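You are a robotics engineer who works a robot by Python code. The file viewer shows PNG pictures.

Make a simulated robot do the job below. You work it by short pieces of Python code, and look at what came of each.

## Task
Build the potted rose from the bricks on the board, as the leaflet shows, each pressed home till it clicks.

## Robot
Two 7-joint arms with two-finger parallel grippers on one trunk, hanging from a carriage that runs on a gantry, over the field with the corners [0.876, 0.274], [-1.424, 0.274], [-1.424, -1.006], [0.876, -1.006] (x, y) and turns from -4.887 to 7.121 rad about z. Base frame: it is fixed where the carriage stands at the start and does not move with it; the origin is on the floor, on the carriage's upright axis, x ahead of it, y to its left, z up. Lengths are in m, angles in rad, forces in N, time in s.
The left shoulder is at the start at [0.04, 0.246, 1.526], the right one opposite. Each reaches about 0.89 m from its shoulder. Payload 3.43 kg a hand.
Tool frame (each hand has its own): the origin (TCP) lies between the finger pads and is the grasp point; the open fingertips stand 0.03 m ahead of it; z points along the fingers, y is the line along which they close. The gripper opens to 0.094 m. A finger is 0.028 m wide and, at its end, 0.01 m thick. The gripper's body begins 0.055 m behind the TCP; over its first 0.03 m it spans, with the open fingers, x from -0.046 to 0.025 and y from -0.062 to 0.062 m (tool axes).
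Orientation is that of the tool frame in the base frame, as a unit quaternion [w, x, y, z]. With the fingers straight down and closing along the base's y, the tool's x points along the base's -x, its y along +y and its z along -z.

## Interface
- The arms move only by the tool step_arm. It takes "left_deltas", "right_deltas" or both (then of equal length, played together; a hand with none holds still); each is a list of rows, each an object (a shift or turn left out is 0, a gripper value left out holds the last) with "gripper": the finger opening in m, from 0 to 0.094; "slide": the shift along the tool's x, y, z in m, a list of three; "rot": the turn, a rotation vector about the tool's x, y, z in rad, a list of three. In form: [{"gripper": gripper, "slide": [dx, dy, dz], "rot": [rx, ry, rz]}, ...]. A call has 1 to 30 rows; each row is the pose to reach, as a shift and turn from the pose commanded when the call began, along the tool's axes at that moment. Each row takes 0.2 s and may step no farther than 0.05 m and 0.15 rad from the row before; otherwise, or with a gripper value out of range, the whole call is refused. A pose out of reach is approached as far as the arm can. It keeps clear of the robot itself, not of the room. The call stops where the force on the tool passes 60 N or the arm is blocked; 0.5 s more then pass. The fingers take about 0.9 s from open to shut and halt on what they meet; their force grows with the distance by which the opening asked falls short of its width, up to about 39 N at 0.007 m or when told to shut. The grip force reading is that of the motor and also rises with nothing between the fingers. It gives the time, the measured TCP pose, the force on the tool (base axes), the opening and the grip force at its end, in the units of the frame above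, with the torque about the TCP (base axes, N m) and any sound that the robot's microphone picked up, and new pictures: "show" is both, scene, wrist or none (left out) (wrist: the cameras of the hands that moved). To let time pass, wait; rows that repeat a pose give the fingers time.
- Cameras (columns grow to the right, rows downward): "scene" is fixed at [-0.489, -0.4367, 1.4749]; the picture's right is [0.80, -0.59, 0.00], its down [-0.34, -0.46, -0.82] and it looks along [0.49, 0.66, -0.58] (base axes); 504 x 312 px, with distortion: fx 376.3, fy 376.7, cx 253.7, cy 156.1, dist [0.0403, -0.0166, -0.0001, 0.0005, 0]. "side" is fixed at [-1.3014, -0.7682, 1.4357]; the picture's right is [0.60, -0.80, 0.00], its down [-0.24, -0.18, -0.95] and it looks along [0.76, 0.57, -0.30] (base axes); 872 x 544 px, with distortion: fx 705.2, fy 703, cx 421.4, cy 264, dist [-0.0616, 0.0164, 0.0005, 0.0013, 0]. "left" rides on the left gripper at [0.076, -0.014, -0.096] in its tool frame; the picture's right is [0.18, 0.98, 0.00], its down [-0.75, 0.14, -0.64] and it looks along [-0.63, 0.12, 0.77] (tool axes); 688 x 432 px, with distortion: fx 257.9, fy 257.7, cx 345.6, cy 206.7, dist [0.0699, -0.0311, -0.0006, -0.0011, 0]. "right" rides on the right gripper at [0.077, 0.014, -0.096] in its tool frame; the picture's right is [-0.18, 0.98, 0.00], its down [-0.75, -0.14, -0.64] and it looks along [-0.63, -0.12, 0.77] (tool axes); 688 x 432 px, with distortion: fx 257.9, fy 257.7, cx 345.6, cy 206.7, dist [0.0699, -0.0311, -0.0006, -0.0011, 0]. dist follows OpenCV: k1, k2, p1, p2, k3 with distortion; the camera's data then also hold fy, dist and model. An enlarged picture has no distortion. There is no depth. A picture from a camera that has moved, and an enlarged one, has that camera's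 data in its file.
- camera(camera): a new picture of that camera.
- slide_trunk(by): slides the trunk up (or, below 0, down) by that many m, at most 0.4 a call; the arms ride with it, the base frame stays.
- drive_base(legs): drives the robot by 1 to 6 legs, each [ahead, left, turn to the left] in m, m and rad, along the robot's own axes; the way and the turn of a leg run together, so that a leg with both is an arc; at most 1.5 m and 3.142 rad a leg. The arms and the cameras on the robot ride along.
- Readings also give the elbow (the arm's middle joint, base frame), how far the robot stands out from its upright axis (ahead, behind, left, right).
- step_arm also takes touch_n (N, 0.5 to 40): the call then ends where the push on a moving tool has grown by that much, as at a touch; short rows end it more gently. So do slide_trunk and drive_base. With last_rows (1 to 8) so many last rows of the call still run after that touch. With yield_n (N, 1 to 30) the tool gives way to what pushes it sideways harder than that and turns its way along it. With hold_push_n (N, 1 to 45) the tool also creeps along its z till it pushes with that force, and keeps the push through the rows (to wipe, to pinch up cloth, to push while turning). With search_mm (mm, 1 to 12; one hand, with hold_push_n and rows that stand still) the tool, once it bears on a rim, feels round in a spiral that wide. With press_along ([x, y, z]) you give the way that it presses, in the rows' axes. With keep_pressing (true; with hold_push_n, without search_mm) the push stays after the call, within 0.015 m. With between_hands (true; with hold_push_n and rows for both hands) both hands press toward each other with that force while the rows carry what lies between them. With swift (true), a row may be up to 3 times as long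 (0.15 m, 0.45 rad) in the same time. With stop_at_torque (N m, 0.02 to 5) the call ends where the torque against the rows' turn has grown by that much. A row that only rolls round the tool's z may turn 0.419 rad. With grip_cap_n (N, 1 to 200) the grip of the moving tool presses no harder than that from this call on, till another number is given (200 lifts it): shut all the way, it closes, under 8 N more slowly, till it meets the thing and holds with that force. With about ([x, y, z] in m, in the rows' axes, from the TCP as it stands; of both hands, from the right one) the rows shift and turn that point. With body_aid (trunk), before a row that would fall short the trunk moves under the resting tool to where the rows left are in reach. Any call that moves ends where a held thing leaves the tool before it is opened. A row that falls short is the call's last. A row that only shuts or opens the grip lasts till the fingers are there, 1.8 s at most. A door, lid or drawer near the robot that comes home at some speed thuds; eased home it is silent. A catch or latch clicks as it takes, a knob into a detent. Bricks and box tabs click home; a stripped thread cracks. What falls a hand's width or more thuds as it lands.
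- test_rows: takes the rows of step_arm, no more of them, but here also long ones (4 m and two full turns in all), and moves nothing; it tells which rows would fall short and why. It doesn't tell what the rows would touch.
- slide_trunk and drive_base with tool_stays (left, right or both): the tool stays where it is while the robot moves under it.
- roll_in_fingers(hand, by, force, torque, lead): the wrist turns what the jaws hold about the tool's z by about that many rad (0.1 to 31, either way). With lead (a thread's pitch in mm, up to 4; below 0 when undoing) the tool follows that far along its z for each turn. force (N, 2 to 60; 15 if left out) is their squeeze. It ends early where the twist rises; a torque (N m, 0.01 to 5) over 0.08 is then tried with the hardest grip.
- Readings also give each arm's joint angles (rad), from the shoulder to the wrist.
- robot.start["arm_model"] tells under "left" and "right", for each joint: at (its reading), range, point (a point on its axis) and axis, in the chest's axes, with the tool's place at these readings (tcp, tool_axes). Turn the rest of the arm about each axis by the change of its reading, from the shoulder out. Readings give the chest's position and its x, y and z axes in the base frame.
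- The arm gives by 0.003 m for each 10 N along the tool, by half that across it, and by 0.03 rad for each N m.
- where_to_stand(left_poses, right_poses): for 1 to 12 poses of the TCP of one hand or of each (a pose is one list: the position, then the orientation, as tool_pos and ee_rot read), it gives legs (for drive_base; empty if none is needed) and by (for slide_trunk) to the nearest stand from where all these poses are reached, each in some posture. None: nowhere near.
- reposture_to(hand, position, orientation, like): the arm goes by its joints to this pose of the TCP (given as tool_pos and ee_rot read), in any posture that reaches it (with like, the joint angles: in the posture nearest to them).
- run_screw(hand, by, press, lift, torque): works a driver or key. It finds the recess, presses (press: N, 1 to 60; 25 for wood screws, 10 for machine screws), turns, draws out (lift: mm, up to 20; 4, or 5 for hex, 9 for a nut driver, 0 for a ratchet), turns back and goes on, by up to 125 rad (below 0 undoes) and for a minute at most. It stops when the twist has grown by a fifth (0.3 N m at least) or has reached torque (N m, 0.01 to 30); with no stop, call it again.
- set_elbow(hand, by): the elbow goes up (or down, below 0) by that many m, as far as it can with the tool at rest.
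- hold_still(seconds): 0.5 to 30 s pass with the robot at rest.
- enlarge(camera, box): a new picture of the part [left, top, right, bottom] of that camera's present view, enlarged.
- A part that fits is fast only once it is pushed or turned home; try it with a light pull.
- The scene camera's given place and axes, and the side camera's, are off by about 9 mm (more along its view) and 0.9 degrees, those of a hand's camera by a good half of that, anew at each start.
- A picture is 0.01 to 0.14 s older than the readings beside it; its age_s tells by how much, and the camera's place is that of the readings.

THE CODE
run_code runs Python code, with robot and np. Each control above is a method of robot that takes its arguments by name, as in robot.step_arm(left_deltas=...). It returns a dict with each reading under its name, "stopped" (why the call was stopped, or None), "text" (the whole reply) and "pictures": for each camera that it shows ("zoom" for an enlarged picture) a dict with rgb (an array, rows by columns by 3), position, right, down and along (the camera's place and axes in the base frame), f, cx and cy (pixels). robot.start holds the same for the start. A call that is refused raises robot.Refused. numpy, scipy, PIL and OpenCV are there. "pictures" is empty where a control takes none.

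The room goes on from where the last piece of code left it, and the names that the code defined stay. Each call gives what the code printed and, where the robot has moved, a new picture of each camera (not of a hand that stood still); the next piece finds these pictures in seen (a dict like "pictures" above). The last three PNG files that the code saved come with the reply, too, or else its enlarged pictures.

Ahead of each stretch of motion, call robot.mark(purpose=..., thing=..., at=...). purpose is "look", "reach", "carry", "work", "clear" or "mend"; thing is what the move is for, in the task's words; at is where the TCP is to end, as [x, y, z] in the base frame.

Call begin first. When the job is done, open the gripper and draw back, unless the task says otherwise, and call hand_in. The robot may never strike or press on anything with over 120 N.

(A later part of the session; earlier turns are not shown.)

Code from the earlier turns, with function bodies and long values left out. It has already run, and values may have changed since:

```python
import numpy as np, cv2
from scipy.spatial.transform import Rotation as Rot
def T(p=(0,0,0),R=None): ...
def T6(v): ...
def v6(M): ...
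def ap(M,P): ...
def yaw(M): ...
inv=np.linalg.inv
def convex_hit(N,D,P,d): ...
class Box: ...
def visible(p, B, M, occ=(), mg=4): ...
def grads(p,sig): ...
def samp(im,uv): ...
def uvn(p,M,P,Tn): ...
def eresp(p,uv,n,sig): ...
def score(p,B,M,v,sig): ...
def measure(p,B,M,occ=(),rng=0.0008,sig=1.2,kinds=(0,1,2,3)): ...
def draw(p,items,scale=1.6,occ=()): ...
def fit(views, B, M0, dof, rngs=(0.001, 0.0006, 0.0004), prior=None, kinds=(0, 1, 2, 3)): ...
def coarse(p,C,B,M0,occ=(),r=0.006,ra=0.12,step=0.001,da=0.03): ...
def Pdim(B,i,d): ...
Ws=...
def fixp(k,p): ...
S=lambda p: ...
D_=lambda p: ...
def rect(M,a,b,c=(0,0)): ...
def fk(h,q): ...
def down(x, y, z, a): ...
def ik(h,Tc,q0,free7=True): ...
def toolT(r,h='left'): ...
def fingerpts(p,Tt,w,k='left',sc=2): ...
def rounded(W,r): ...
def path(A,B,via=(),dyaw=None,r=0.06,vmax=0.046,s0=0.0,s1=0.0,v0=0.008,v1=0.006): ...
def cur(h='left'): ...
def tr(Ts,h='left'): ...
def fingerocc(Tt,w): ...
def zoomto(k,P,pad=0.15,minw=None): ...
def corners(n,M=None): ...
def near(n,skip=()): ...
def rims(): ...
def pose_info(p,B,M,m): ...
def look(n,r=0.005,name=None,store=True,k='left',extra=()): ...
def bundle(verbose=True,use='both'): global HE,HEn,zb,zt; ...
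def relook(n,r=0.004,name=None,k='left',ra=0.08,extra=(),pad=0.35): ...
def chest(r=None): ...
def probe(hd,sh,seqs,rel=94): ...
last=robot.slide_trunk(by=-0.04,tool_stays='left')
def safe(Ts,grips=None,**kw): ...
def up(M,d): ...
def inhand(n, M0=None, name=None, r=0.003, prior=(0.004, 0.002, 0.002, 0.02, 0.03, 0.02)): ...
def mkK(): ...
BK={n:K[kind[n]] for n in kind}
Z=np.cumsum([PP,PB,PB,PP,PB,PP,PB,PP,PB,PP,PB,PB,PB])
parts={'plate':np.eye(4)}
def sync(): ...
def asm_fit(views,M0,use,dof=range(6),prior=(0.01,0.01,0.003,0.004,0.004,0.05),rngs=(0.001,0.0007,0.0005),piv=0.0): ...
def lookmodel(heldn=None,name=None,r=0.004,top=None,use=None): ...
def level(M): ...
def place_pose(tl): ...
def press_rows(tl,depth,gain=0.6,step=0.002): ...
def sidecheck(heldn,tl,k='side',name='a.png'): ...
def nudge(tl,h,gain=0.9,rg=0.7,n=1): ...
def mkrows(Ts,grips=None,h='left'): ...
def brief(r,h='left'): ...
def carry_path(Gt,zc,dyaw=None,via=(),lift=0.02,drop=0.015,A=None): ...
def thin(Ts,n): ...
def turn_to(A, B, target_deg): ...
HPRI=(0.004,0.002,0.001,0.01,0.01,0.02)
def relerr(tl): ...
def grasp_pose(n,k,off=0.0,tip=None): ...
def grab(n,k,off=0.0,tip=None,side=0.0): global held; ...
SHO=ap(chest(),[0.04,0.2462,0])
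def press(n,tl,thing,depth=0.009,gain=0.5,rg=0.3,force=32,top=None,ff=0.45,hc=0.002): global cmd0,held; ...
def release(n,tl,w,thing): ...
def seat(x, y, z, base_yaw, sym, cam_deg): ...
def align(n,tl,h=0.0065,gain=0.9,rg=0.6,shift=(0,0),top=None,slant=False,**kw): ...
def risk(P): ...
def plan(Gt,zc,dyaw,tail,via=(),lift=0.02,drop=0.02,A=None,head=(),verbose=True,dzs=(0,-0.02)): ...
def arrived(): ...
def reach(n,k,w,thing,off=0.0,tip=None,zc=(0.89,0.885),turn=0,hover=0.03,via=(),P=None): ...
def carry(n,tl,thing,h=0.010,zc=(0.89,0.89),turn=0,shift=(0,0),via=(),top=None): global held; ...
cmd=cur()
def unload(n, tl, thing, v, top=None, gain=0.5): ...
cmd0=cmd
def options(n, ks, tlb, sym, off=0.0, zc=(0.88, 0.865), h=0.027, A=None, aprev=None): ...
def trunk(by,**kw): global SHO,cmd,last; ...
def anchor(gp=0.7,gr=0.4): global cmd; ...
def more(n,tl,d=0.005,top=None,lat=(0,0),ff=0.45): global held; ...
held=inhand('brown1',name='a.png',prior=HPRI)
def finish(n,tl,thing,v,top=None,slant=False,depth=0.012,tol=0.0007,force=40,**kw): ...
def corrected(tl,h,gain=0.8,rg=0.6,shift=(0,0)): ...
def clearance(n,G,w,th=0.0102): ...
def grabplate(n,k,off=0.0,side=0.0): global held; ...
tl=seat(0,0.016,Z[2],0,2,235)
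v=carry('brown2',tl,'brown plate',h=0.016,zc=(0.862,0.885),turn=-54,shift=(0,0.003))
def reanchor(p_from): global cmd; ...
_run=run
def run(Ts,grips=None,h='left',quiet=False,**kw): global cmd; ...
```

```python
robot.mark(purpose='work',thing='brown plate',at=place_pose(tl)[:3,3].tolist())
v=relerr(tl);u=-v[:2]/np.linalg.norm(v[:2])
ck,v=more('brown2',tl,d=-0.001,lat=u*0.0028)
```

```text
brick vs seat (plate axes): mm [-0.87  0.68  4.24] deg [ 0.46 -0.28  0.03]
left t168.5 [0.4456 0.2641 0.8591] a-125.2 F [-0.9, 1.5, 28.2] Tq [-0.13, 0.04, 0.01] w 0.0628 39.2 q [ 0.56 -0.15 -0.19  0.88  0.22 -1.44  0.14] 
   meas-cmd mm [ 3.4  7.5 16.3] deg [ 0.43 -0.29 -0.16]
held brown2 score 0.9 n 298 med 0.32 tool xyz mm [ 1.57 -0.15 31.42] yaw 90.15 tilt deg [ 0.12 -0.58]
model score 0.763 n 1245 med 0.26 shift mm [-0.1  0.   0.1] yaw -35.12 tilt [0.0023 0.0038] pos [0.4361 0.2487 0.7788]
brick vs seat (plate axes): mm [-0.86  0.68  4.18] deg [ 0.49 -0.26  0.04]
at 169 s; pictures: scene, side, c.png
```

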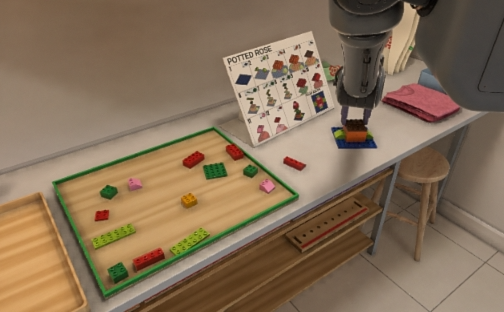

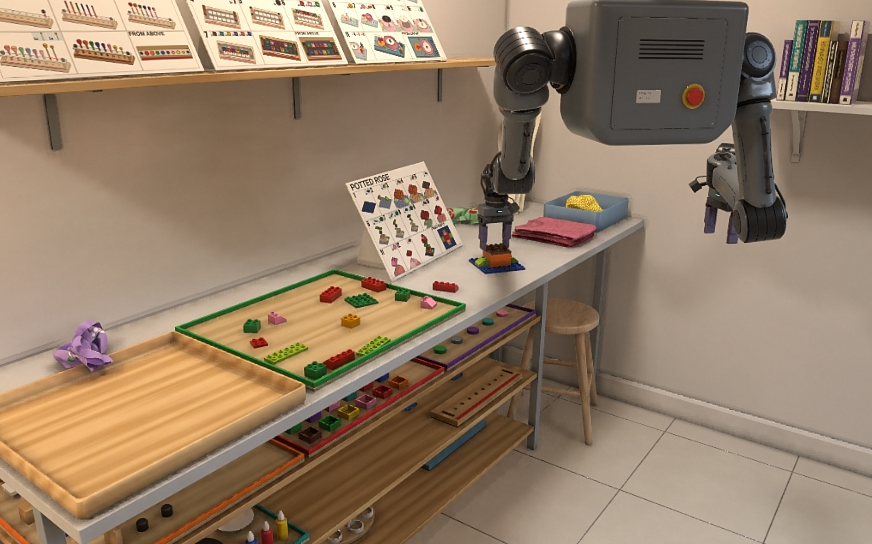

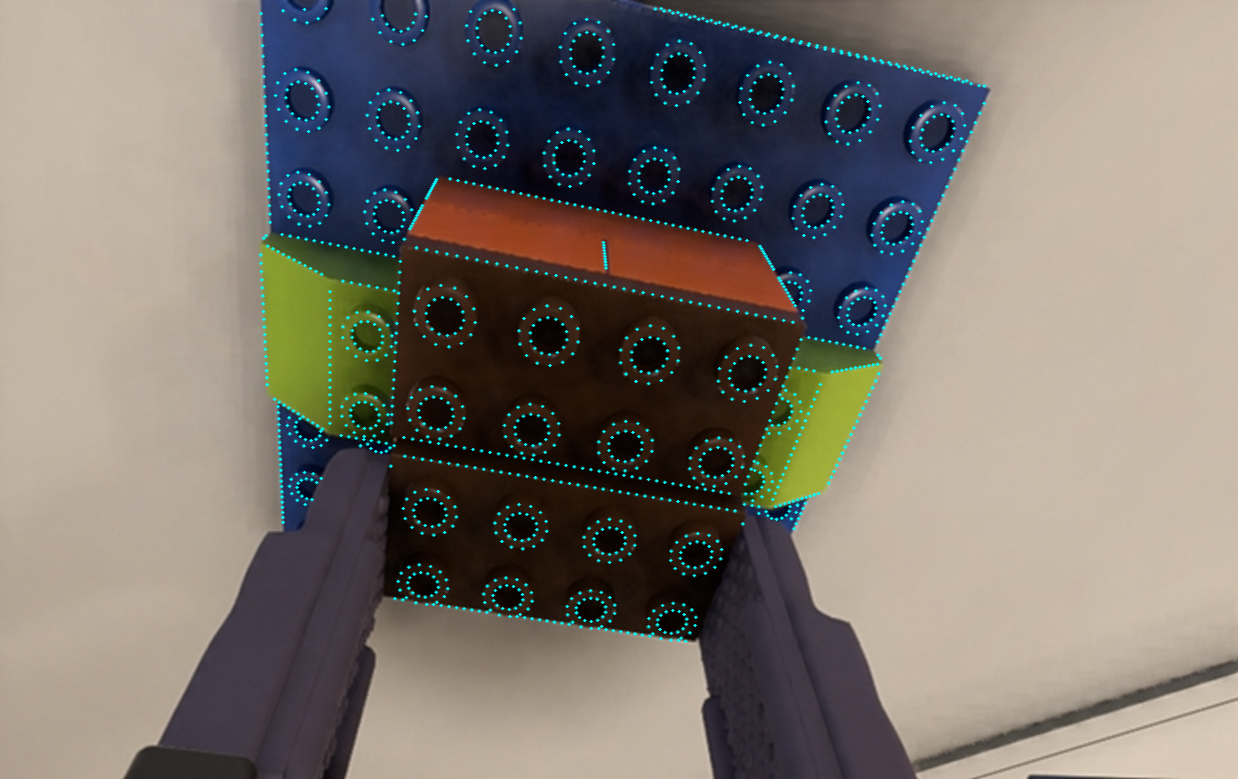

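```python
robot.mark(purpose='mend',thing='brown plate',at=place_pose(tl)[:3,3].tolist())
B=T(Ws['plate'][:3,:3]@np.r_[u*0.0002,0.002])@cmd0
run([cmd@T6(v6(inv(cmd)@B)*f) for f in (0.4,0.8,1)])
lookmodel('brown2','c.png',r=0.004);v=relerr(tl)
```

```text
left t169.5 [0.4465 0.2635 0.8617] a-125.1 F [-1.0, -0.9, -1.5] Tq [0.03, 0.02, 0.01] w 0.0628 38.4 q [ 0.57 -0.15 -0.19  0.87  0.22 -1.45  0.14] 
   meas-cmd mm [0.3 1.  0.1] deg [ 0.07  0.16 -0.  ]
model score 0.656 n 1241 med 0.36 shift mm [1.7 1.9 2. ] yaw -34.8 tilt [-0.0235 -0.0346] pos [0.4378 0.2506 0.7808]
brick vs seat (plate axes): mm [-0.08  0.16  4.04] deg [-2.73 -0.15 -0.12]
at 170 s; pictures: scene, left, side, c.png
```

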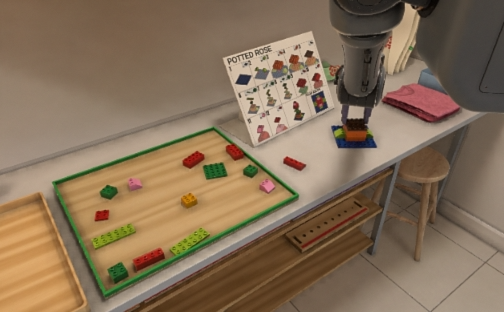

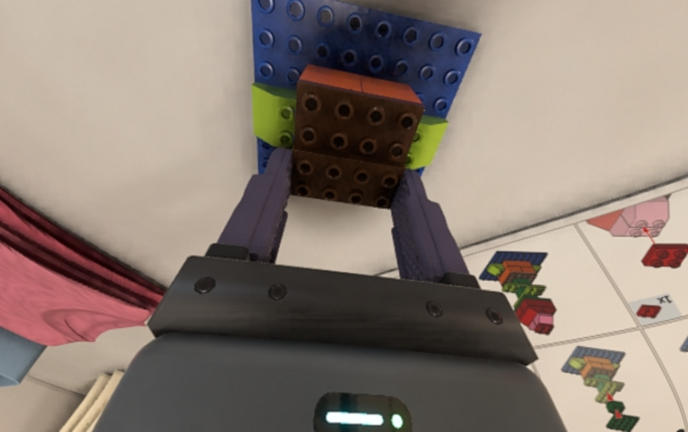

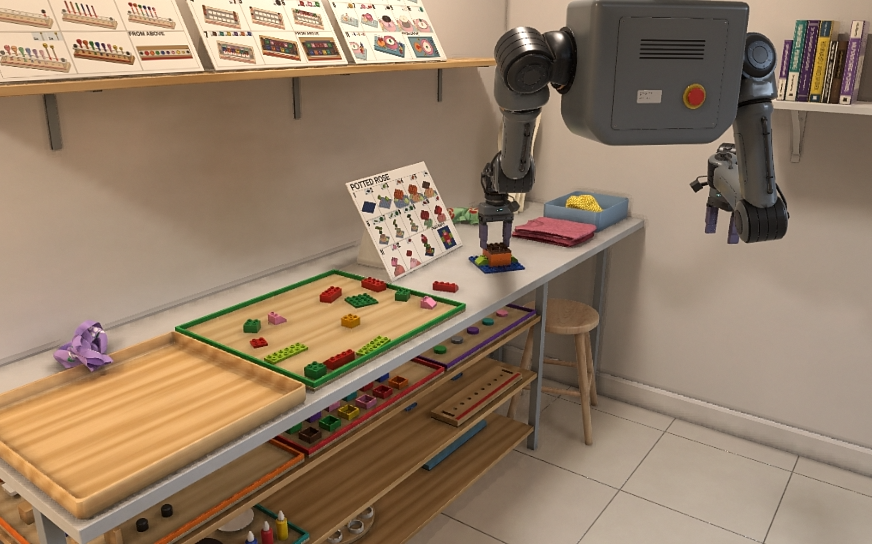

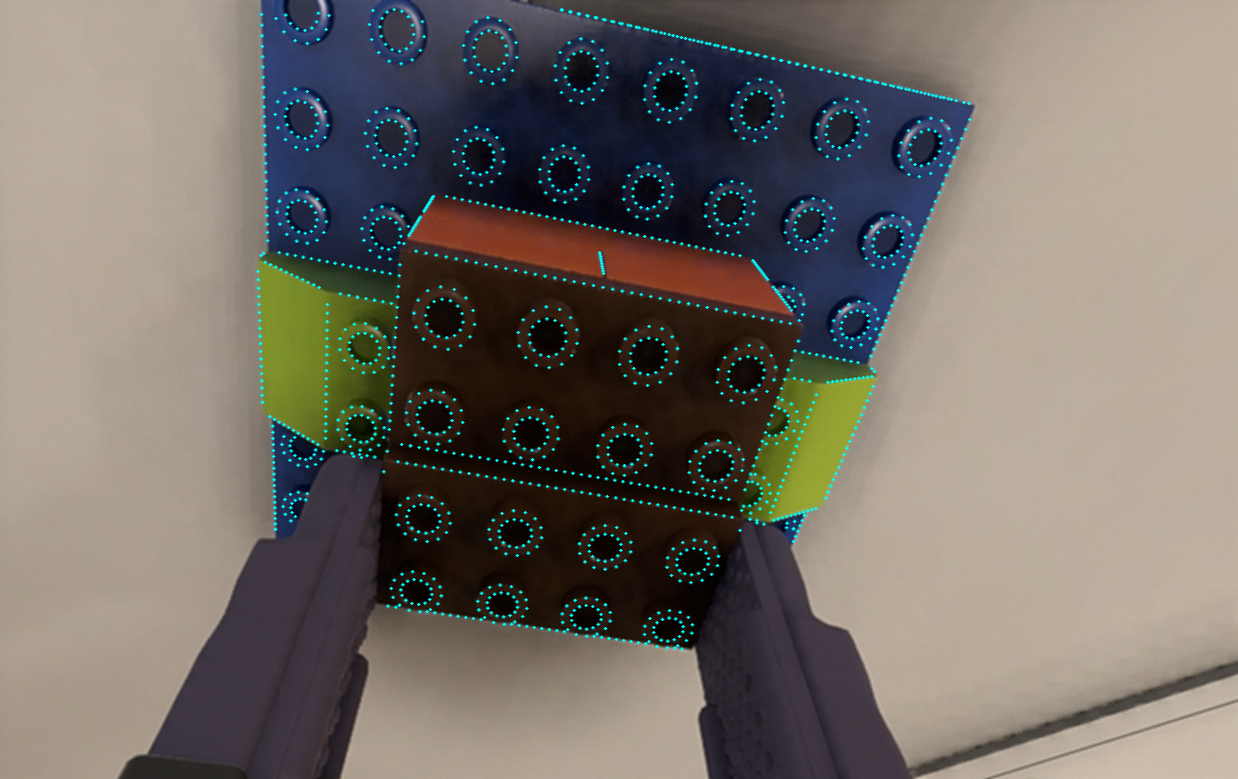

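```python
robot.mark(purpose='work',thing='brown plate',at=[0.4457,0.2642,0.855])
cmd0=cmd;rad=cmd[:3,3]-SHO;rad[2]=0;rad/=np.linalg.norm(rad)
run([T(np.array([0,0,-d])-rad*0.45*max(0,d-0.005))@cmd for d in np.arange(1,9)*0.0025],touch_n=40)
Ws['plate']=level(cur()@held@inv(tl));Ws['plate'][2,3]=0.7785
held=inhand('brown2',prior=HPRI);lookmodel('brown2','c.png',r=0.004);v=relerr(tl)
```

```text
left t171.4 [0.4457 0.2616 0.8558] a-125.1 F [-0.6, -1.4, 23.6] Tq [-0.12, 0.2, 0.03] w 0.0628 39.1 q [ 0.56 -0.16 -0.19  0.86  0.22 -1.43  0.14] 
   > heard: click
   meas-cmd mm [ 5.   3.  14.2] deg [ 0.28 -0.25 -0.06]
held brown2 score 0.848 n 300 med 0.35 tool xyz mm [ 1.57 -0.15 31.41] yaw 90.1 tilt deg [ 0.15 -0.68]
model score 0.726 n 1233 med 0.27 shift mm [-0.3 -0.2  0.9] yaw -34.84 tilt [0.0002 0.003 ] pos [0.436  0.247  0.7794]
brick vs seat (plate axes): mm [-0.04  0.17  0.26] deg [ 0.13 -0.28 -0.19]
at 171 s; pictures: scene, left, side, c.png
```

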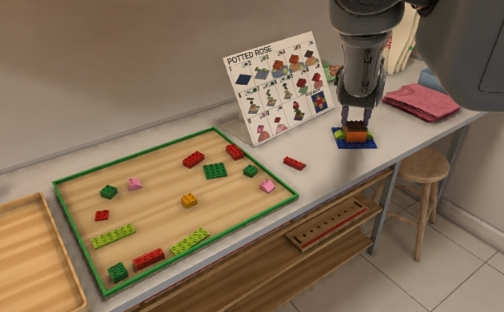

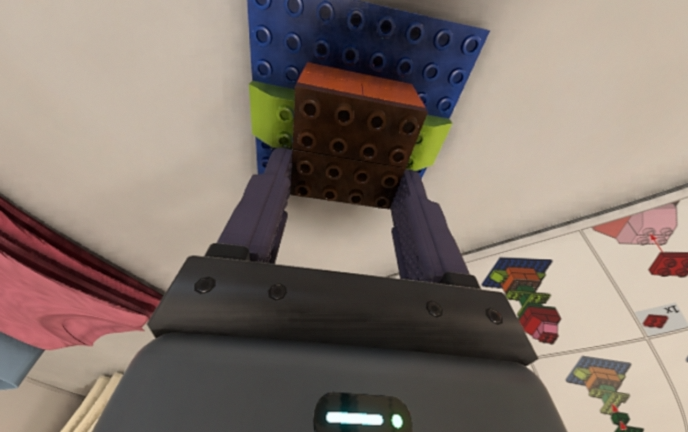

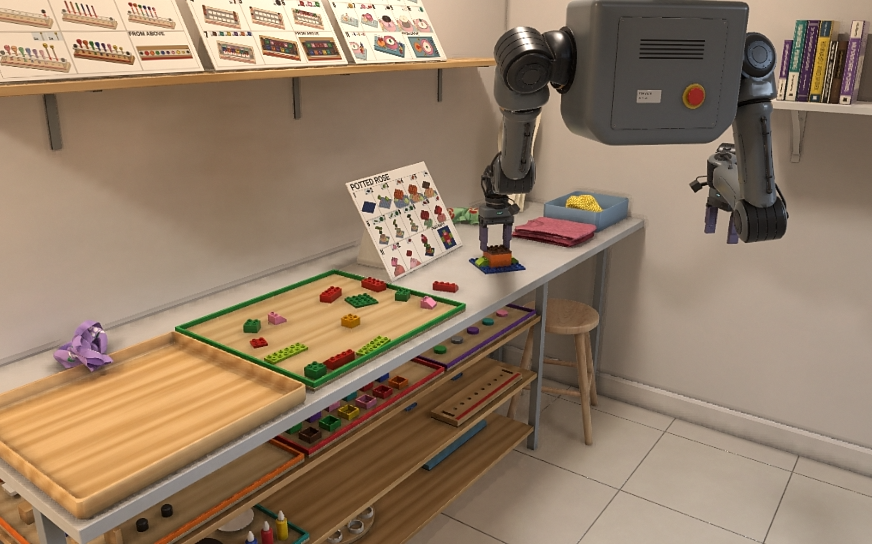

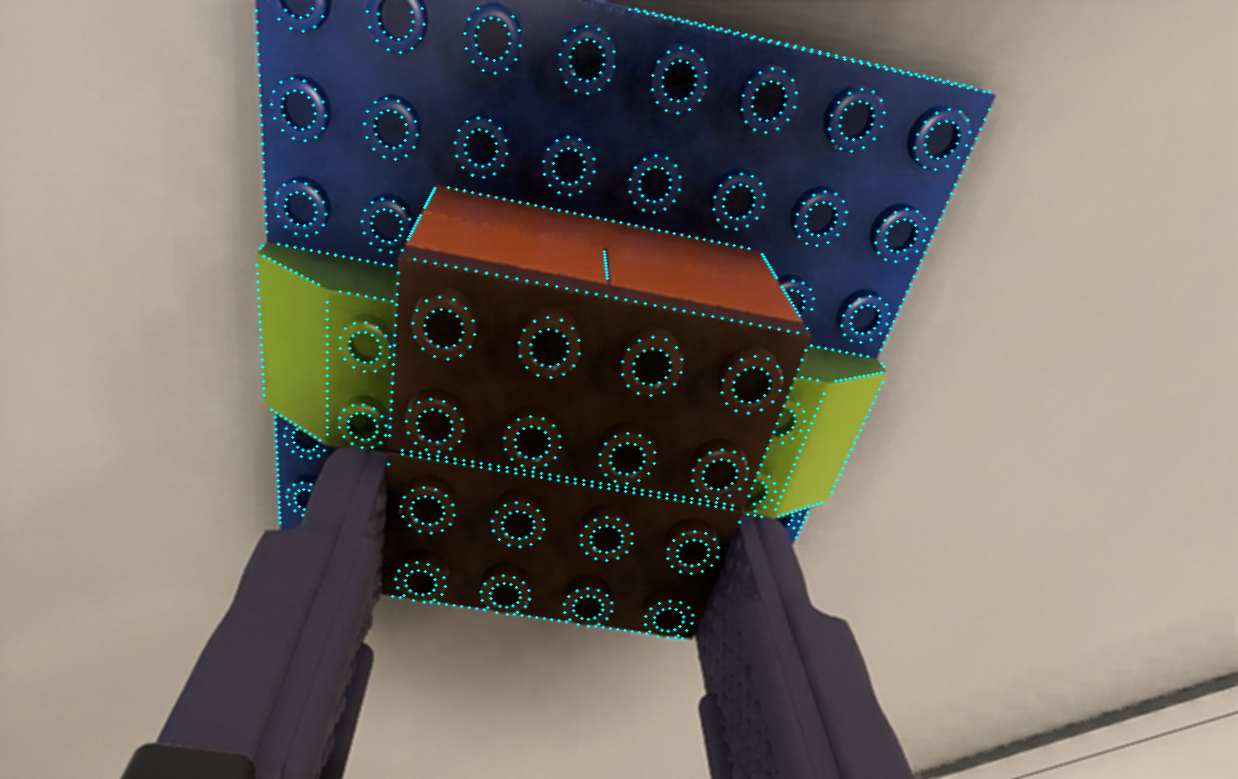

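```python
def finish(n,tl,thing,v,top=None,slant=False,depth=0.012,tol=0.0006,force=40,**kw):
    for i in range(4):
        if v[2]<0.0085 and np.max(abs(v[:2]))<tol+0.00005*i and abs(v[5])<0.008: break
        v=align(n,tl,h=0.0075 if i==0 else max(0.0055,v[2]-0.001),top=top,gain=0.9,slant=slant and i==0,**({'touch_n':6} if slant and i==0 else {}))
        if last['stopped']: raise RuntimeError('touched on the way down')
    else:
        if np.max(abs(v[:2]))>0.0008: raise RuntimeError('not aligned')
    ck,v=press(n,tl,thing,gain=0,rg=0,depth=depth,force=force,top=top,**kw)
    if not ck and v[2]<0.0035 and last['left_wrist_force'][2]<33 and not last['stopped']: ck,v=more(n,tl,0.004,top)
    if not ck or abs(v[2])>0.0013: raise RuntimeError('no click')
def press(n,tl,thing,depth=0.009,gain=0,rg=0,force=32,top=None,ff=0.45,hc=0.002):
    global held,cmd0
    h=(inv(Ws['plate'])@cur()@held)[2,3]-tl[2,3];B=cmd.copy();nz=np.array([0,0,1.]);cmd0=B
    rad=B[:3,3]-SHO;rad[2]=0;rad/=np.linalg.norm(rad)
    N=int(np.ceil((h+depth)/0.0028));ds=[(h+depth)*(i+1)/N for i in range(N)]
    P=[T(-nz*d-rad*ff*max(0,d-h+hc))@B for d in ds]
    robot.mark(purpose='work',thing=thing,at=place_pose(tl)[:3,3].tolist())
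    run(P,touch_n=force);ck='click' in last['text']
    held=inhand(n,prior=HPRI);lookmodel(n,'c.png',r=0.006,top=top);v=relerr(tl)
    return ck,v
release('brown2',tl,0.078,'brown plate');anchor(0.7,0)
reach('green2',3,0.046,'green brick',zc=(0.882,0.868),turn=-23)
print(clearance('green2',grasp_pose('green2',3),0.046))
grab('green2',3)
tl=seat(0,0,Z[3],0,4,145)
v=carry('green2',tl,'green brick',h=0.016,zc=(0.875,0.90),turn=-67)
```

```text
left t172.5 [0.446  0.2613 0.8569] a-125.2 F [0.2, -0.7, 0.5] Tq [-0.02, 0.0, 0.03] w 0.0778 0.0 q [ 0.57 -0.16 -0.18  0.86  0.22 -1.44  0.14] 
   meas-cmd mm [ 0.  -0.8  0.8] deg [-0.14  0.05 -0.16]
model score 0.658 n 1569 med 0.3 shift mm [-0.6 -1.2 -0.9] yaw -34.95 tilt [-0.0001  0.0032] pos [0.4354 0.2458 0.7784]
plan rows 22 turn -23 (0, 0, 0, 0, 0)
left t177.4 [-0.3396  0.4349  0.8574] a-147.6 F [-0.9, -0.4, 0.0] Tq [0.04, -0.02, 0.0] w 0.0459 0.0 q [ 0.17  0.73  1.21  0.6  -0.3  -1.33 -1.28] 
   meas-cmd mm [-0.2  1.9 -1.7] deg [-0.11 -0.03  0.06]
green2 left score 0.796 n 205 med 0.31 shift mm [ 0.3 -0.6] deg -0.12
{'rim': np.float64(75.9)}
left t179.4 [-0.3386  0.4338  0.8235] a-147.6 F [0.7, -0.2, 0.1] Tq [0.02, 0.01, -0.02] w 0.0459 0.0 q [ 0.23  0.82  1.14  0.32 -0.22 -1.15 -1.35] 
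   meas-cmd mm [ 0.5  1.4 -1.6] deg [-0.11 -0.03  0.18]
green2 left score 0.815 n 205 med 0.4 shift mm [-0.1  1.1] deg 0.32
before closing: brick in tool mm [ 0.7  0.2 37.4]
grip 0.0301 39.0 [0.3, 0.0, 1.7]
held green2 score 0.784 n 157 med 0.56 tool xyz mm [ 0.32 -0.24 38.9 ] yaw 90.14 tilt deg [ 0.24 -0.24]
plan rows 22 turn -67 (0, 0, 0, 0, 0)
left t185.6 [0.4367 0.2448 0.8861] a145.1 F [0.2, 0.8, -0.5] Tq [-0.02, 0.03, 0.03] w 0.0301 39.3 q [ 0.51 -0.09 -0.15  1.04 -0.46 -1.56 -0.81] 
   meas-cmd mm [ 1.1 -1.   1.6] deg [-0.24  0.16  0.18]
held green2 score 0.93 n 161 med 0.45 tool xyz mm [ 0.55 -0.21 38.56] yaw 90.16 tilt deg [ 0.09 -0.42]
model score 0.693 n 1486 med 0.27 shift mm [0.2 0.4 0.5] yaw -34.9 tilt [ 0.0071 -0.0025] pos [0.4356 0.2463 0.779 ]
brick vs seat (plate axes): mm [ 0.85 -0.96 17.38] deg [-0.02 -0.24  0.14]
at 186 s; pictures: scene, left, side, a.png, c.png
```

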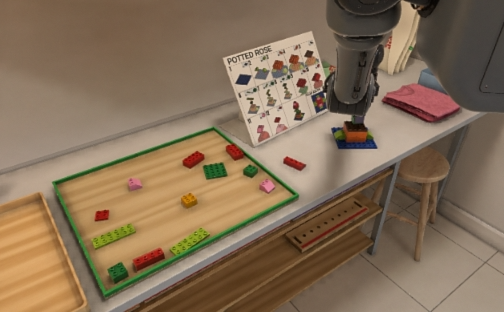

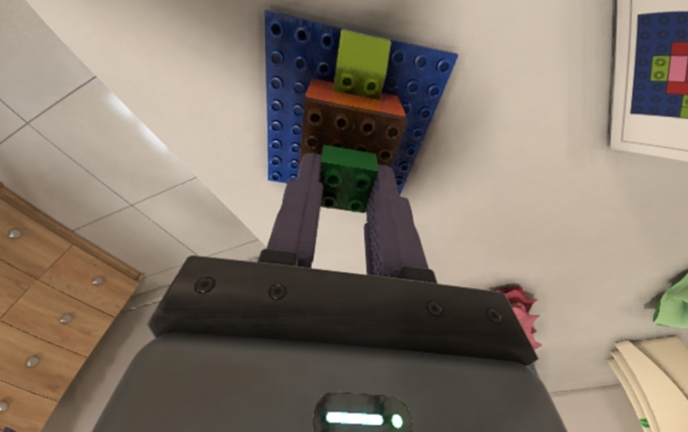

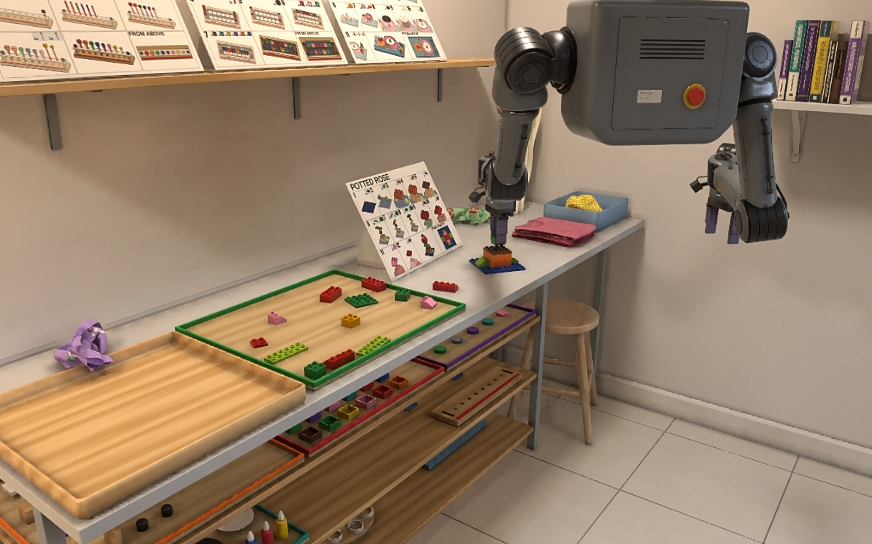

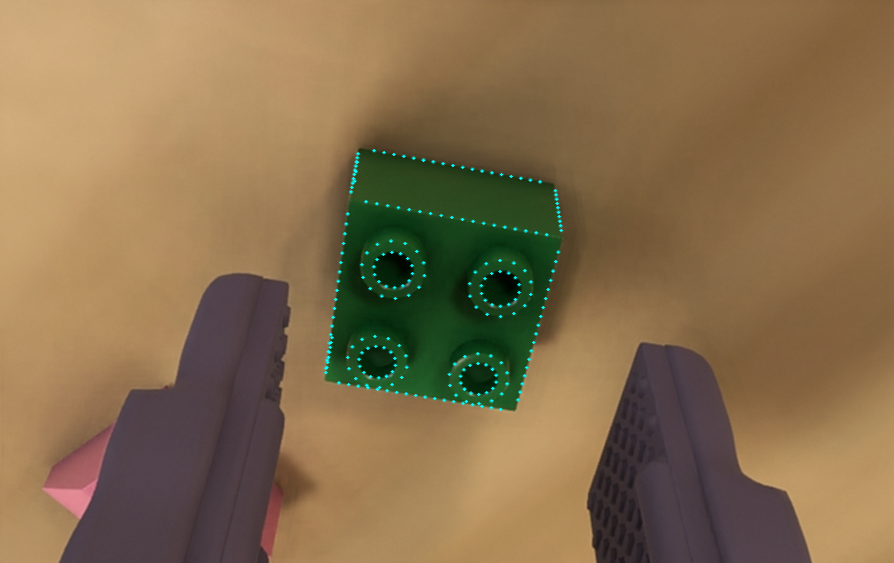

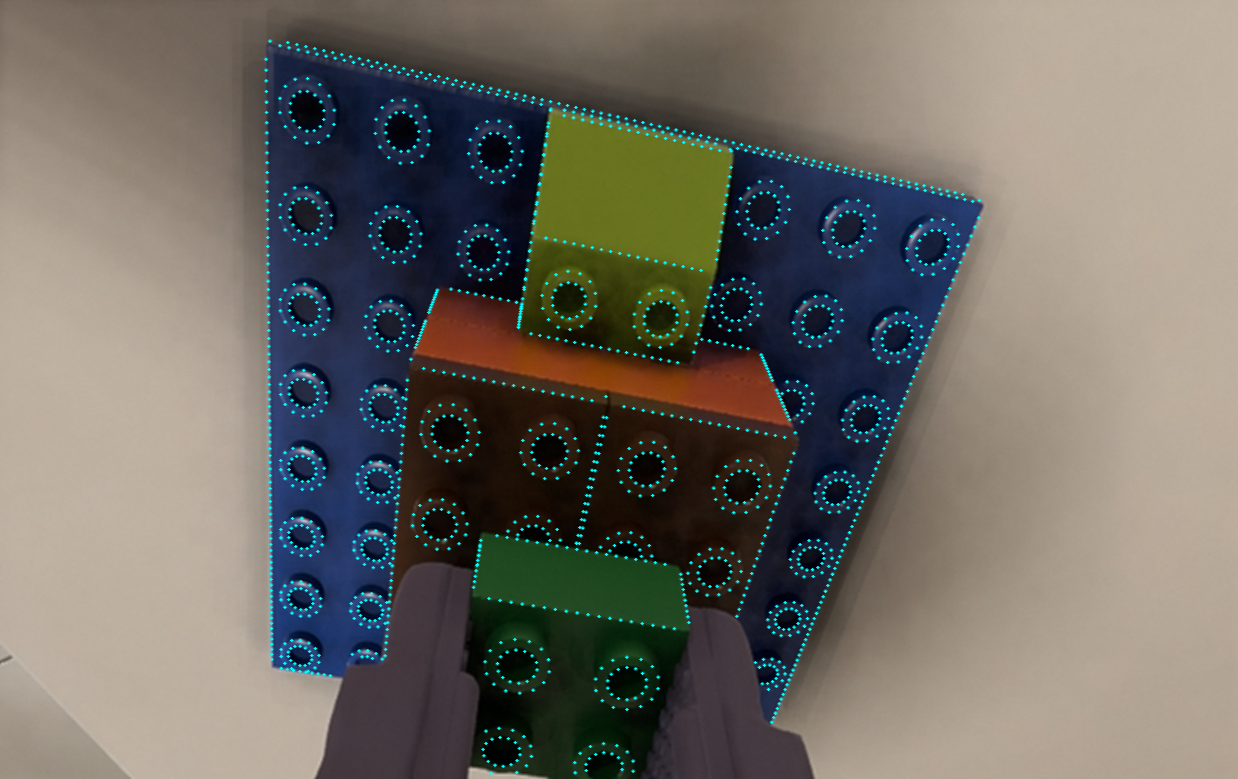

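```python
finish('green2',tl,'green brick',v,depth=0.010)
```

```text
left t186.4 [0.4359 0.247  0.8759] a145.2 F [0.8, 0.7, 0.3] Tq [-0.02, -0.04, -0.04] w 0.0301 39.2 q [ 0.52 -0.08 -0.17  1.01 -0.46 -1.52 -0.81] 
   meas-cmd mm [-0.3  1.2  0.1] deg [-0.26  0.12  0.32]
model score 0.752 n 1406 med 0.33 shift mm [-0.6  0.8 -0.4] yaw -34.77 tilt [ 0.006  -0.0014] pos [0.4351 0.2471 0.7786]
brick vs seat (plate axes): mm [0.08 0.09 7.54] deg [ 0.03 -0.27  0.12]
left t188.0 [0.436  0.2462 0.8674] a145.1 F [-0.4, -3.1, 24.1] Tq [-0.18, 0.2, 0.05] w 0.0301 39.3 q [ 0.52 -0.07 -0.18  0.99 -0.45 -1.5  -0.81] 
   > heard: click
   meas-cmd mm [4.3 3.4 9.2] deg [-0.    0.16  0.21]
held green2 score 0.898 n 160 med 0.4 tool xyz mm [ 0.4  -0.17 38.71] yaw 90.2 tilt deg [ 0.04 -0.34]
model score 0.666 n 1348 med 0.3 shift mm [ 0.2 -0.6 -1.2] yaw -34.91 tilt [ 0.0075 -0.0021] pos [0.4353 0.2464 0.7774]
brick vs seat (plate axes): mm [0.08 0.07 0.14] deg [ 0.28 -0.27  0.19]
at 188 s; pictures: scene, left, side, c.png
```

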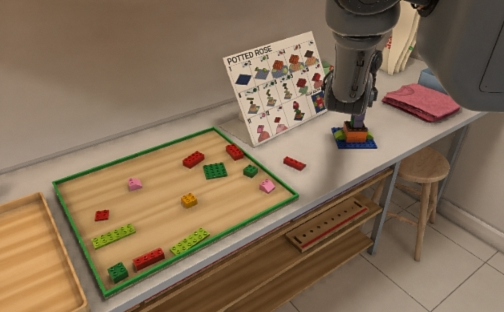

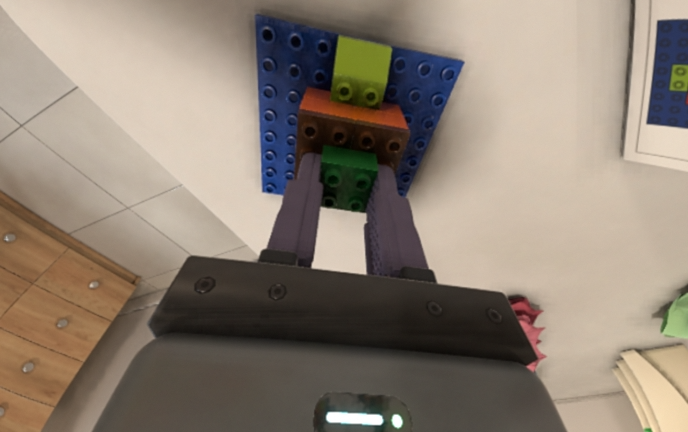

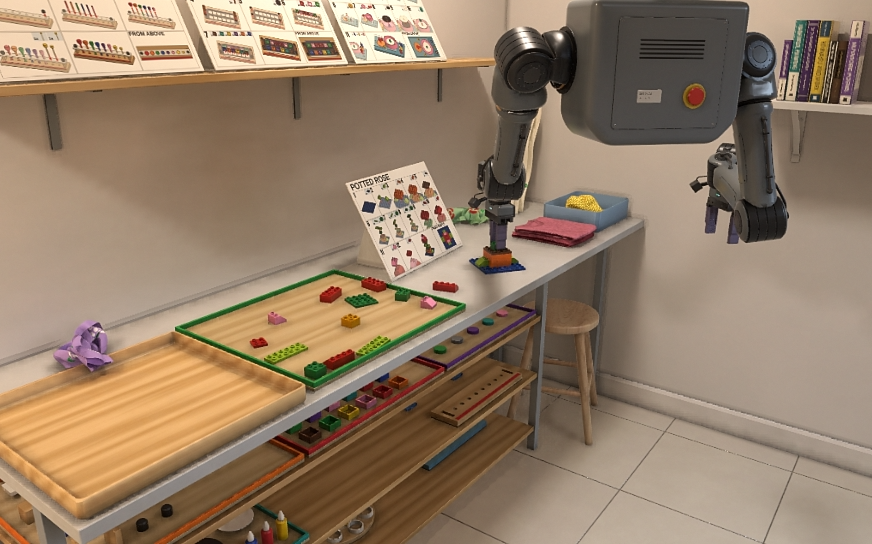

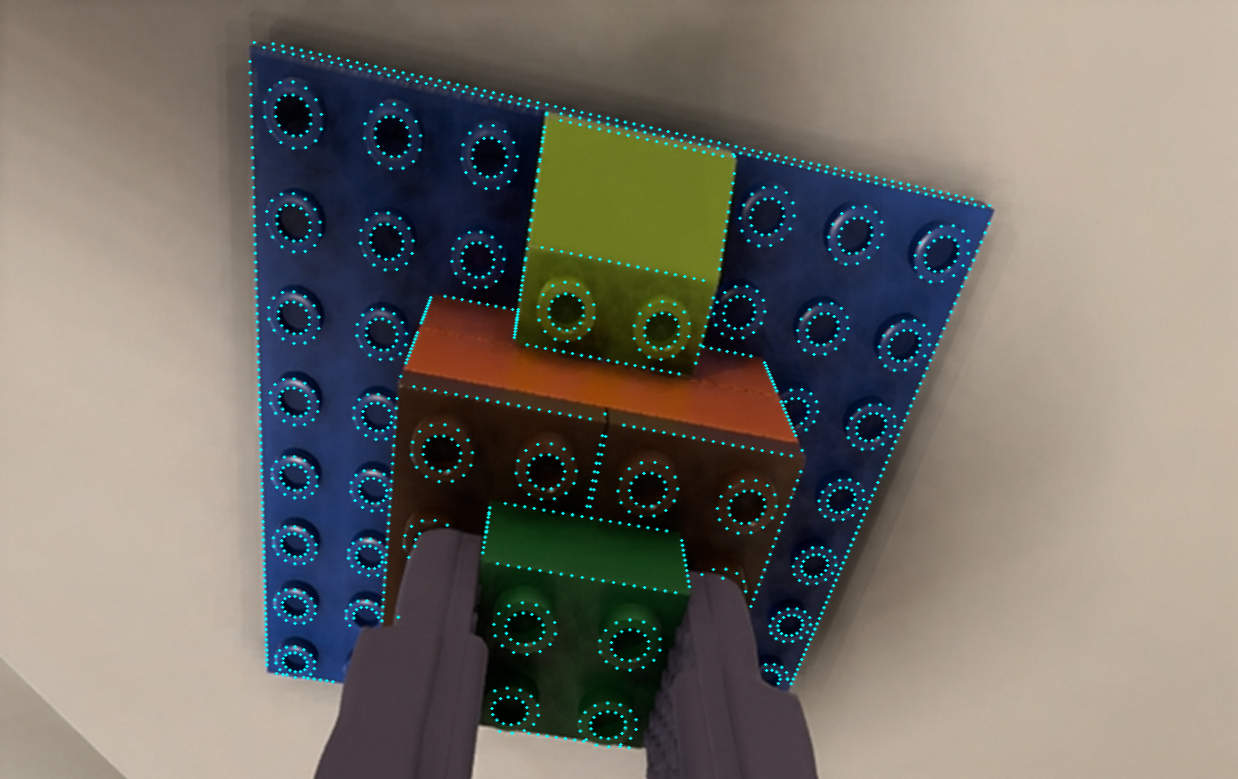

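```python
release('green2',tl,0.046,'green brick')
robot.mark(purpose='clear',thing='green brick',at=up(cmd,0.034)[:3,3].tolist())
trunk(0.034);anchor(0.7,0)
reach('limeplate1',2,0.046,'lime plate',zc=(0.902,0.866),turn=33)
print(clearance('limeplate1',grasp_pose('limeplate1',2),0.046))
grabplate('limeplate1',2)
tl=seat(0,0,Z[4],0,2,145)
v=carry('limeplate1',tl,'lime plate',h=0.016,zc=(0.87,0.91),turn=-33)
```

```text
left t189.1 [0.4364 0.2456 0.8668] a145.1 F [0.0, -0.1, 0.2] Tq [0.0, 0.01, 0.02] w 0.0464 0.0 q [ 0.52 -0.07 -0.18  0.98 -0.45 -1.5  -0.8 ] 
   meas-cmd mm [ 0.3 -0.4 -0.9] deg [-0.    0.16  0.21]
model score 0.732 n 1477 med 0.35 shift mm [0.1 0.2 0.7] yaw -34.9 tilt [ 0.0061 -0.0027] pos [0.4354 0.2466 0.778 ]
left t190.2 [0.4358 0.2466 0.8999] a145.1 F [0.8, 0.6, 0.3] Tq [0.01, 0.02, 0.02] w 0.0464 0.0 q [ 0.52 -0.08 -0.18  0.99 -0.41 -1.5  -0.84] 
shoulder [-0.018 -0.064  1.422] meas-cmd [-0.3  0.6 -1.8]
plan rows 22 turn 33 (0, 0, 0, 0, 0)
left t195.0 [-0.3836  0.2695  0.8487] a177.9 F [1.6, 0.1, -0.1] Tq [0.0, -0.02, 0.02] w 0.0464 0.1 q [-0.12  0.39  1.57  1.03 -0.68 -1.39 -1.77] 
   meas-cmd mm [-1.7 -4.5  1.6] deg [-0.23  0.23 -0.22]
limeplate1 left score 0.766 n 480 med 0.24 shift mm [ 0.2 -1.2] deg 0.02
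{'rim': np.float64(47.7)}
left t197.5 [-0.3801  0.2747  0.8181] a177.9 F [-0.2, -0.6, -0.9] Tq [0.01, 0.02, -0.02] w 0.0464 0.0 q [-0.14  0.43  1.49  0.9  -0.61 -1.27 -1.78] STOP
   > stopped in row 8 (left hand): the force on the tool changed by as much as was asked; the commanded pose now lies on the row's line, as far along as the tool got
   meas-cmd mm [0. 0. 0.] deg [0. 0. 0.]
limeplate1 left score 0.771 n 473 med 0.25 shift mm [1.  1.3] deg -0.03
held limeplate1 score 0.799 n 488 med 0.24 tool xyz mm [ 0.81 -0.6  31.42] yaw -179.77 tilt deg [-0.13  0.09]
grip 0.0306 38.9 [-0.5, 0.7, -0.7]
held limeplate1 score 0.831 n 407 med 0.25 tool xyz mm [ 0.69 -0.25 31.58] yaw 179.85 tilt deg [-0.17  0.17]
plan rows 22 turn -33 (0, 0, 0, 0, 0)
left t203.3 [0.4373 0.2452 0.8958] a145.0 F [-0.5, 0.4, -0.3] Tq [0.05, 0.0, -0.02] w 0.0306 39.5 q [ 0.55 -0.07 -0.2   0.93 -0.49 -1.48 -0.76] 
   meas-cmd mm [ 1.1 -1.2 -0.2] deg [ 0.03  0.12 -0.27]
held limeplate1 score 0.885 n 399 med 0.25 tool xyz mm [ 0.81 -0.33 31.27] yaw 179.89 tilt deg [ 0.1 -0. ]
model score 0.65 n 1346 med 0.29 shift mm [0.6 0.3 0.4] yaw -34.95 tilt [ 0.0032 -0.0026] pos [0.436  0.2469 0.7784]
brick vs seat (plate axes): mm [ 0.76 -1.05 15.71] deg [-0.33  0.06 -0.19]
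at 203 s; pictures: scene, right, left, side, a.png, c.png
```

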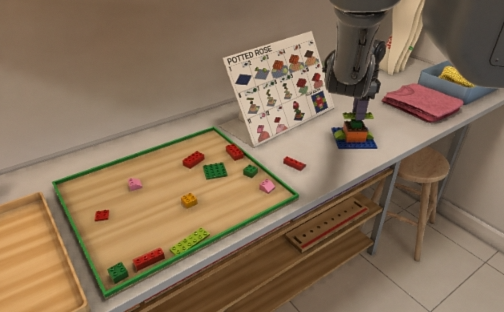

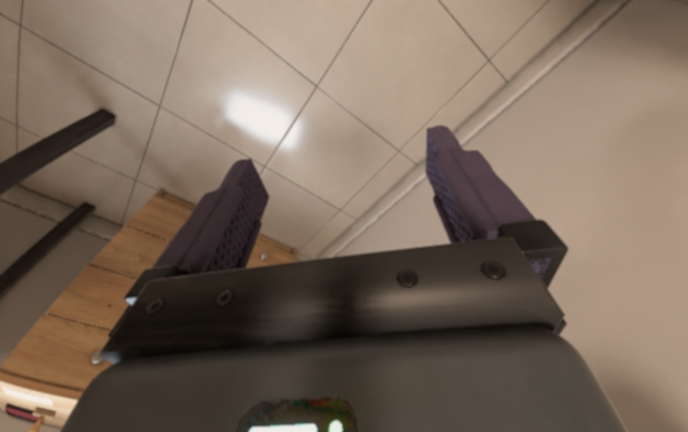

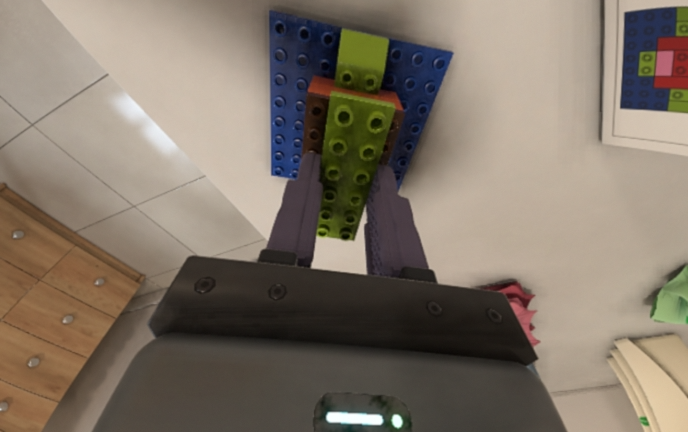

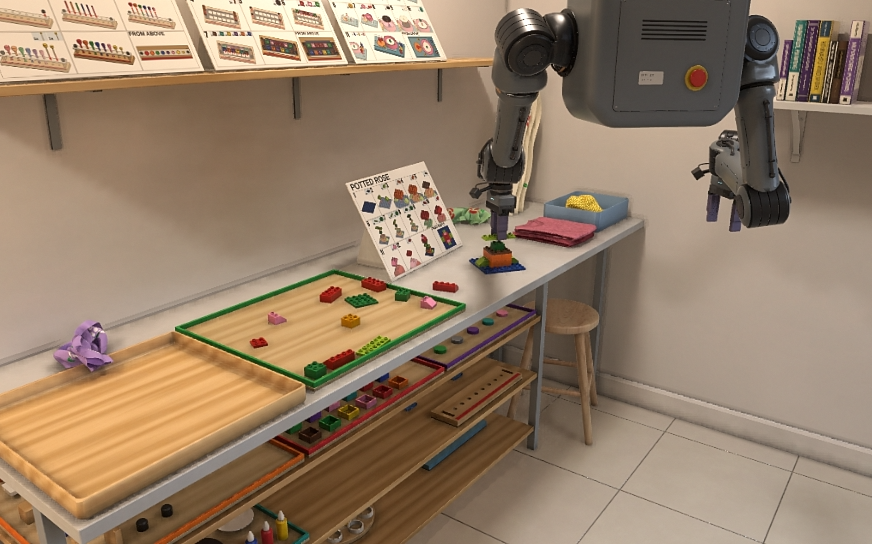

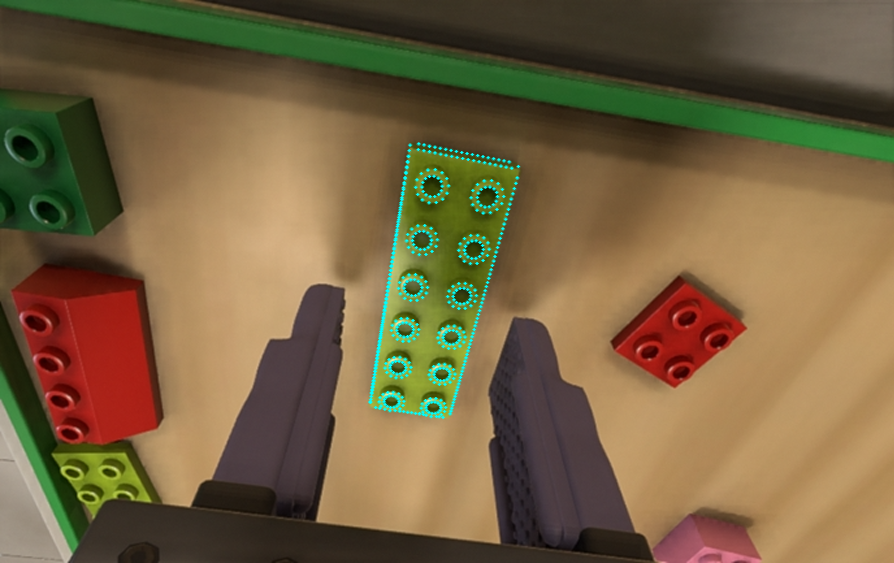

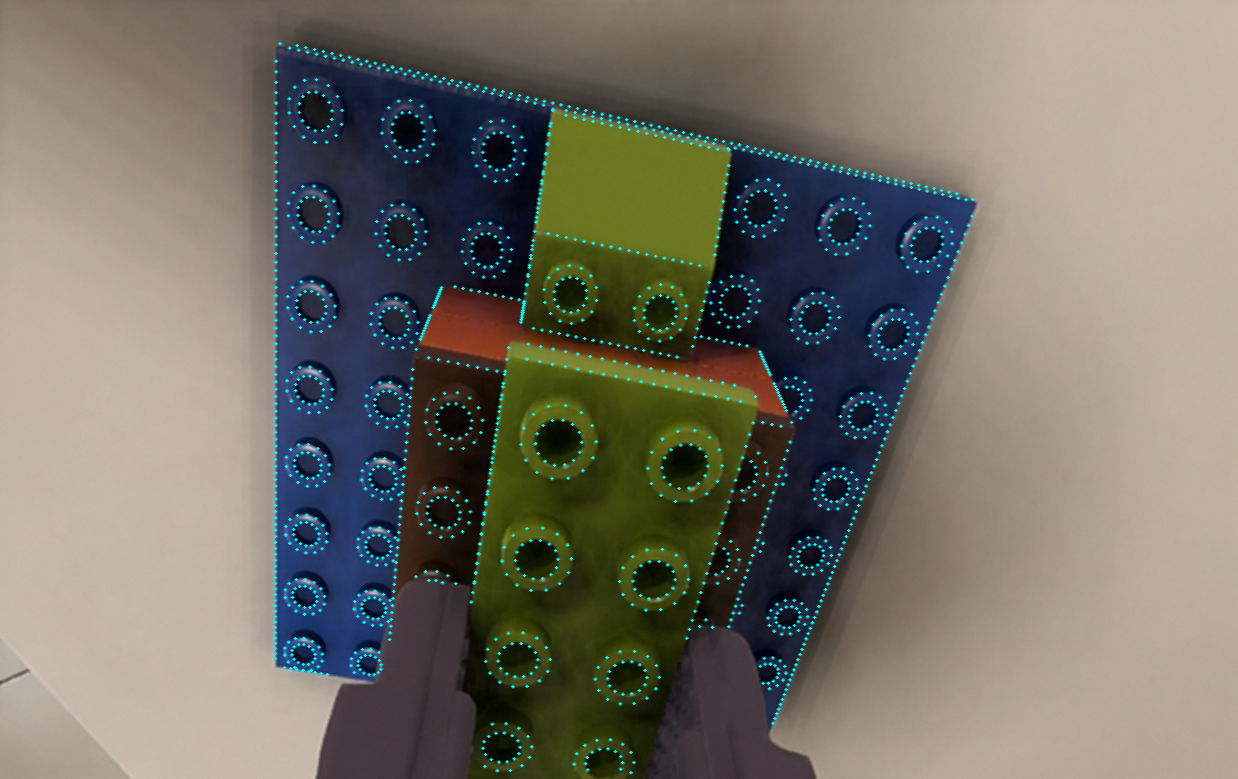

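```python
finish('limeplate1',tl,'lime plate',v,depth=0.010)
```

```text
left t204.1 [0.436  0.2451 0.8877] a145.0 F [0.4, 0.3, -0.9] Tq [-0.01, 0.0, -0.03] w 0.0306 39.4 q [ 0.55 -0.06 -0.21  0.91 -0.48 -1.45 -0.76] 
   meas-cmd mm [-0.9 -1.2  0.1] deg [ 0.02  0.11 -0.22]
model score 0.703 n 1316 med 0.26 shift mm [-1.1  0.2 -0.4] yaw -34.94 tilt [ 0.0034 -0.0029] pos [0.4348 0.2471 0.778 ]
brick vs seat (plate axes): mm [ 0.79 -1.4   8.02] deg [-0.34  0.04 -0.2 ]
left t204.7 [0.4372 0.245  0.8871] a145.0 F [-0.1, -0.5, 0.5] Tq [0.05, 0.0, 0.03] w 0.0306 38.8 q [ 0.56 -0.06 -0.22  0.9  -0.48 -1.44 -0.76] 
   meas-cmd mm [ 0.2 -2.2  0.5] deg [-0.08  0.14 -0.22]
model score 0.703 n 1320 med 0.28 shift mm [ 0.7 -0.9  0.6] yaw -34.94 tilt [ 0.0041 -0.0018] pos [0.4356 0.2462 0.7786]
brick vs seat (plate axes): mm [ 0.74 -0.6   6.79] deg [-0.38  0.01 -0.2 ]
left t205.2 [0.4361 0.2452 0.8877] a145.0 F [0.1, -0.5, 0.2] Tq [-0.01, -0.01, -0.01] w 0.0306 38.7 q [ 0.55 -0.06 -0.21  0.91 -0.48 -1.45 -0.76] 
   meas-cmd mm [-0.8 -2.5  2.1] deg [ 0.02  0.11 -0.22]
model score 0.744 n 1292 med 0.28 shift mm [0.1 0.2 0.2] yaw -34.94 tilt [ 0.0041 -0.003 ] pos [0.4357 0.2464 0.7788]
brick vs seat (plate axes): mm [-0.36 -1.17  7.21] deg [-0.32  0.   -0.2 ]
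left t205.7 [0.4361 0.2452 0.8876] a145.0 F [-0.5, -0.3, 0.0] Tq [0.02, 0.0, 0.02] w 0.0306 38.8 q [ 0.55 -0.06 -0.21  0.9  -0.48 -1.45 -0.76] 
   meas-cmd mm [-1.3 -2.9  3. ] deg [ 0.02  0.11 -0.22]
model score 0.745 n 1306 med 0.28 shift mm [0.1 0.1 0.1] yaw -34.94 tilt [ 0.004  -0.0032] pos [0.4358 0.2465 0.7789]
brick vs seat (plate axes): mm [-0.38 -1.35  7.  ] deg [-0.33  0.01 -0.2 ]
Traceback (most recent call last):
  File "code82", line 2, in <module>
    finish('limeplate1',tl,'lime plate',v,depth=0.010)
    ~~~~~~^^^^^^^^^^^^^^^^^^^^^^^^^^^^^^^^^^^^^^^^^^^^
  File "code79", line 8, in finish
    if np.max(abs(v[:2]))>0.0008: raise RuntimeError('not aligned')
                                  ^^^^^^^^^^^^^^^^^^^^^^^^^^^^^^^^^
RuntimeError: not aligned
at 206 s; pictures: scene, left, side, c.png
```

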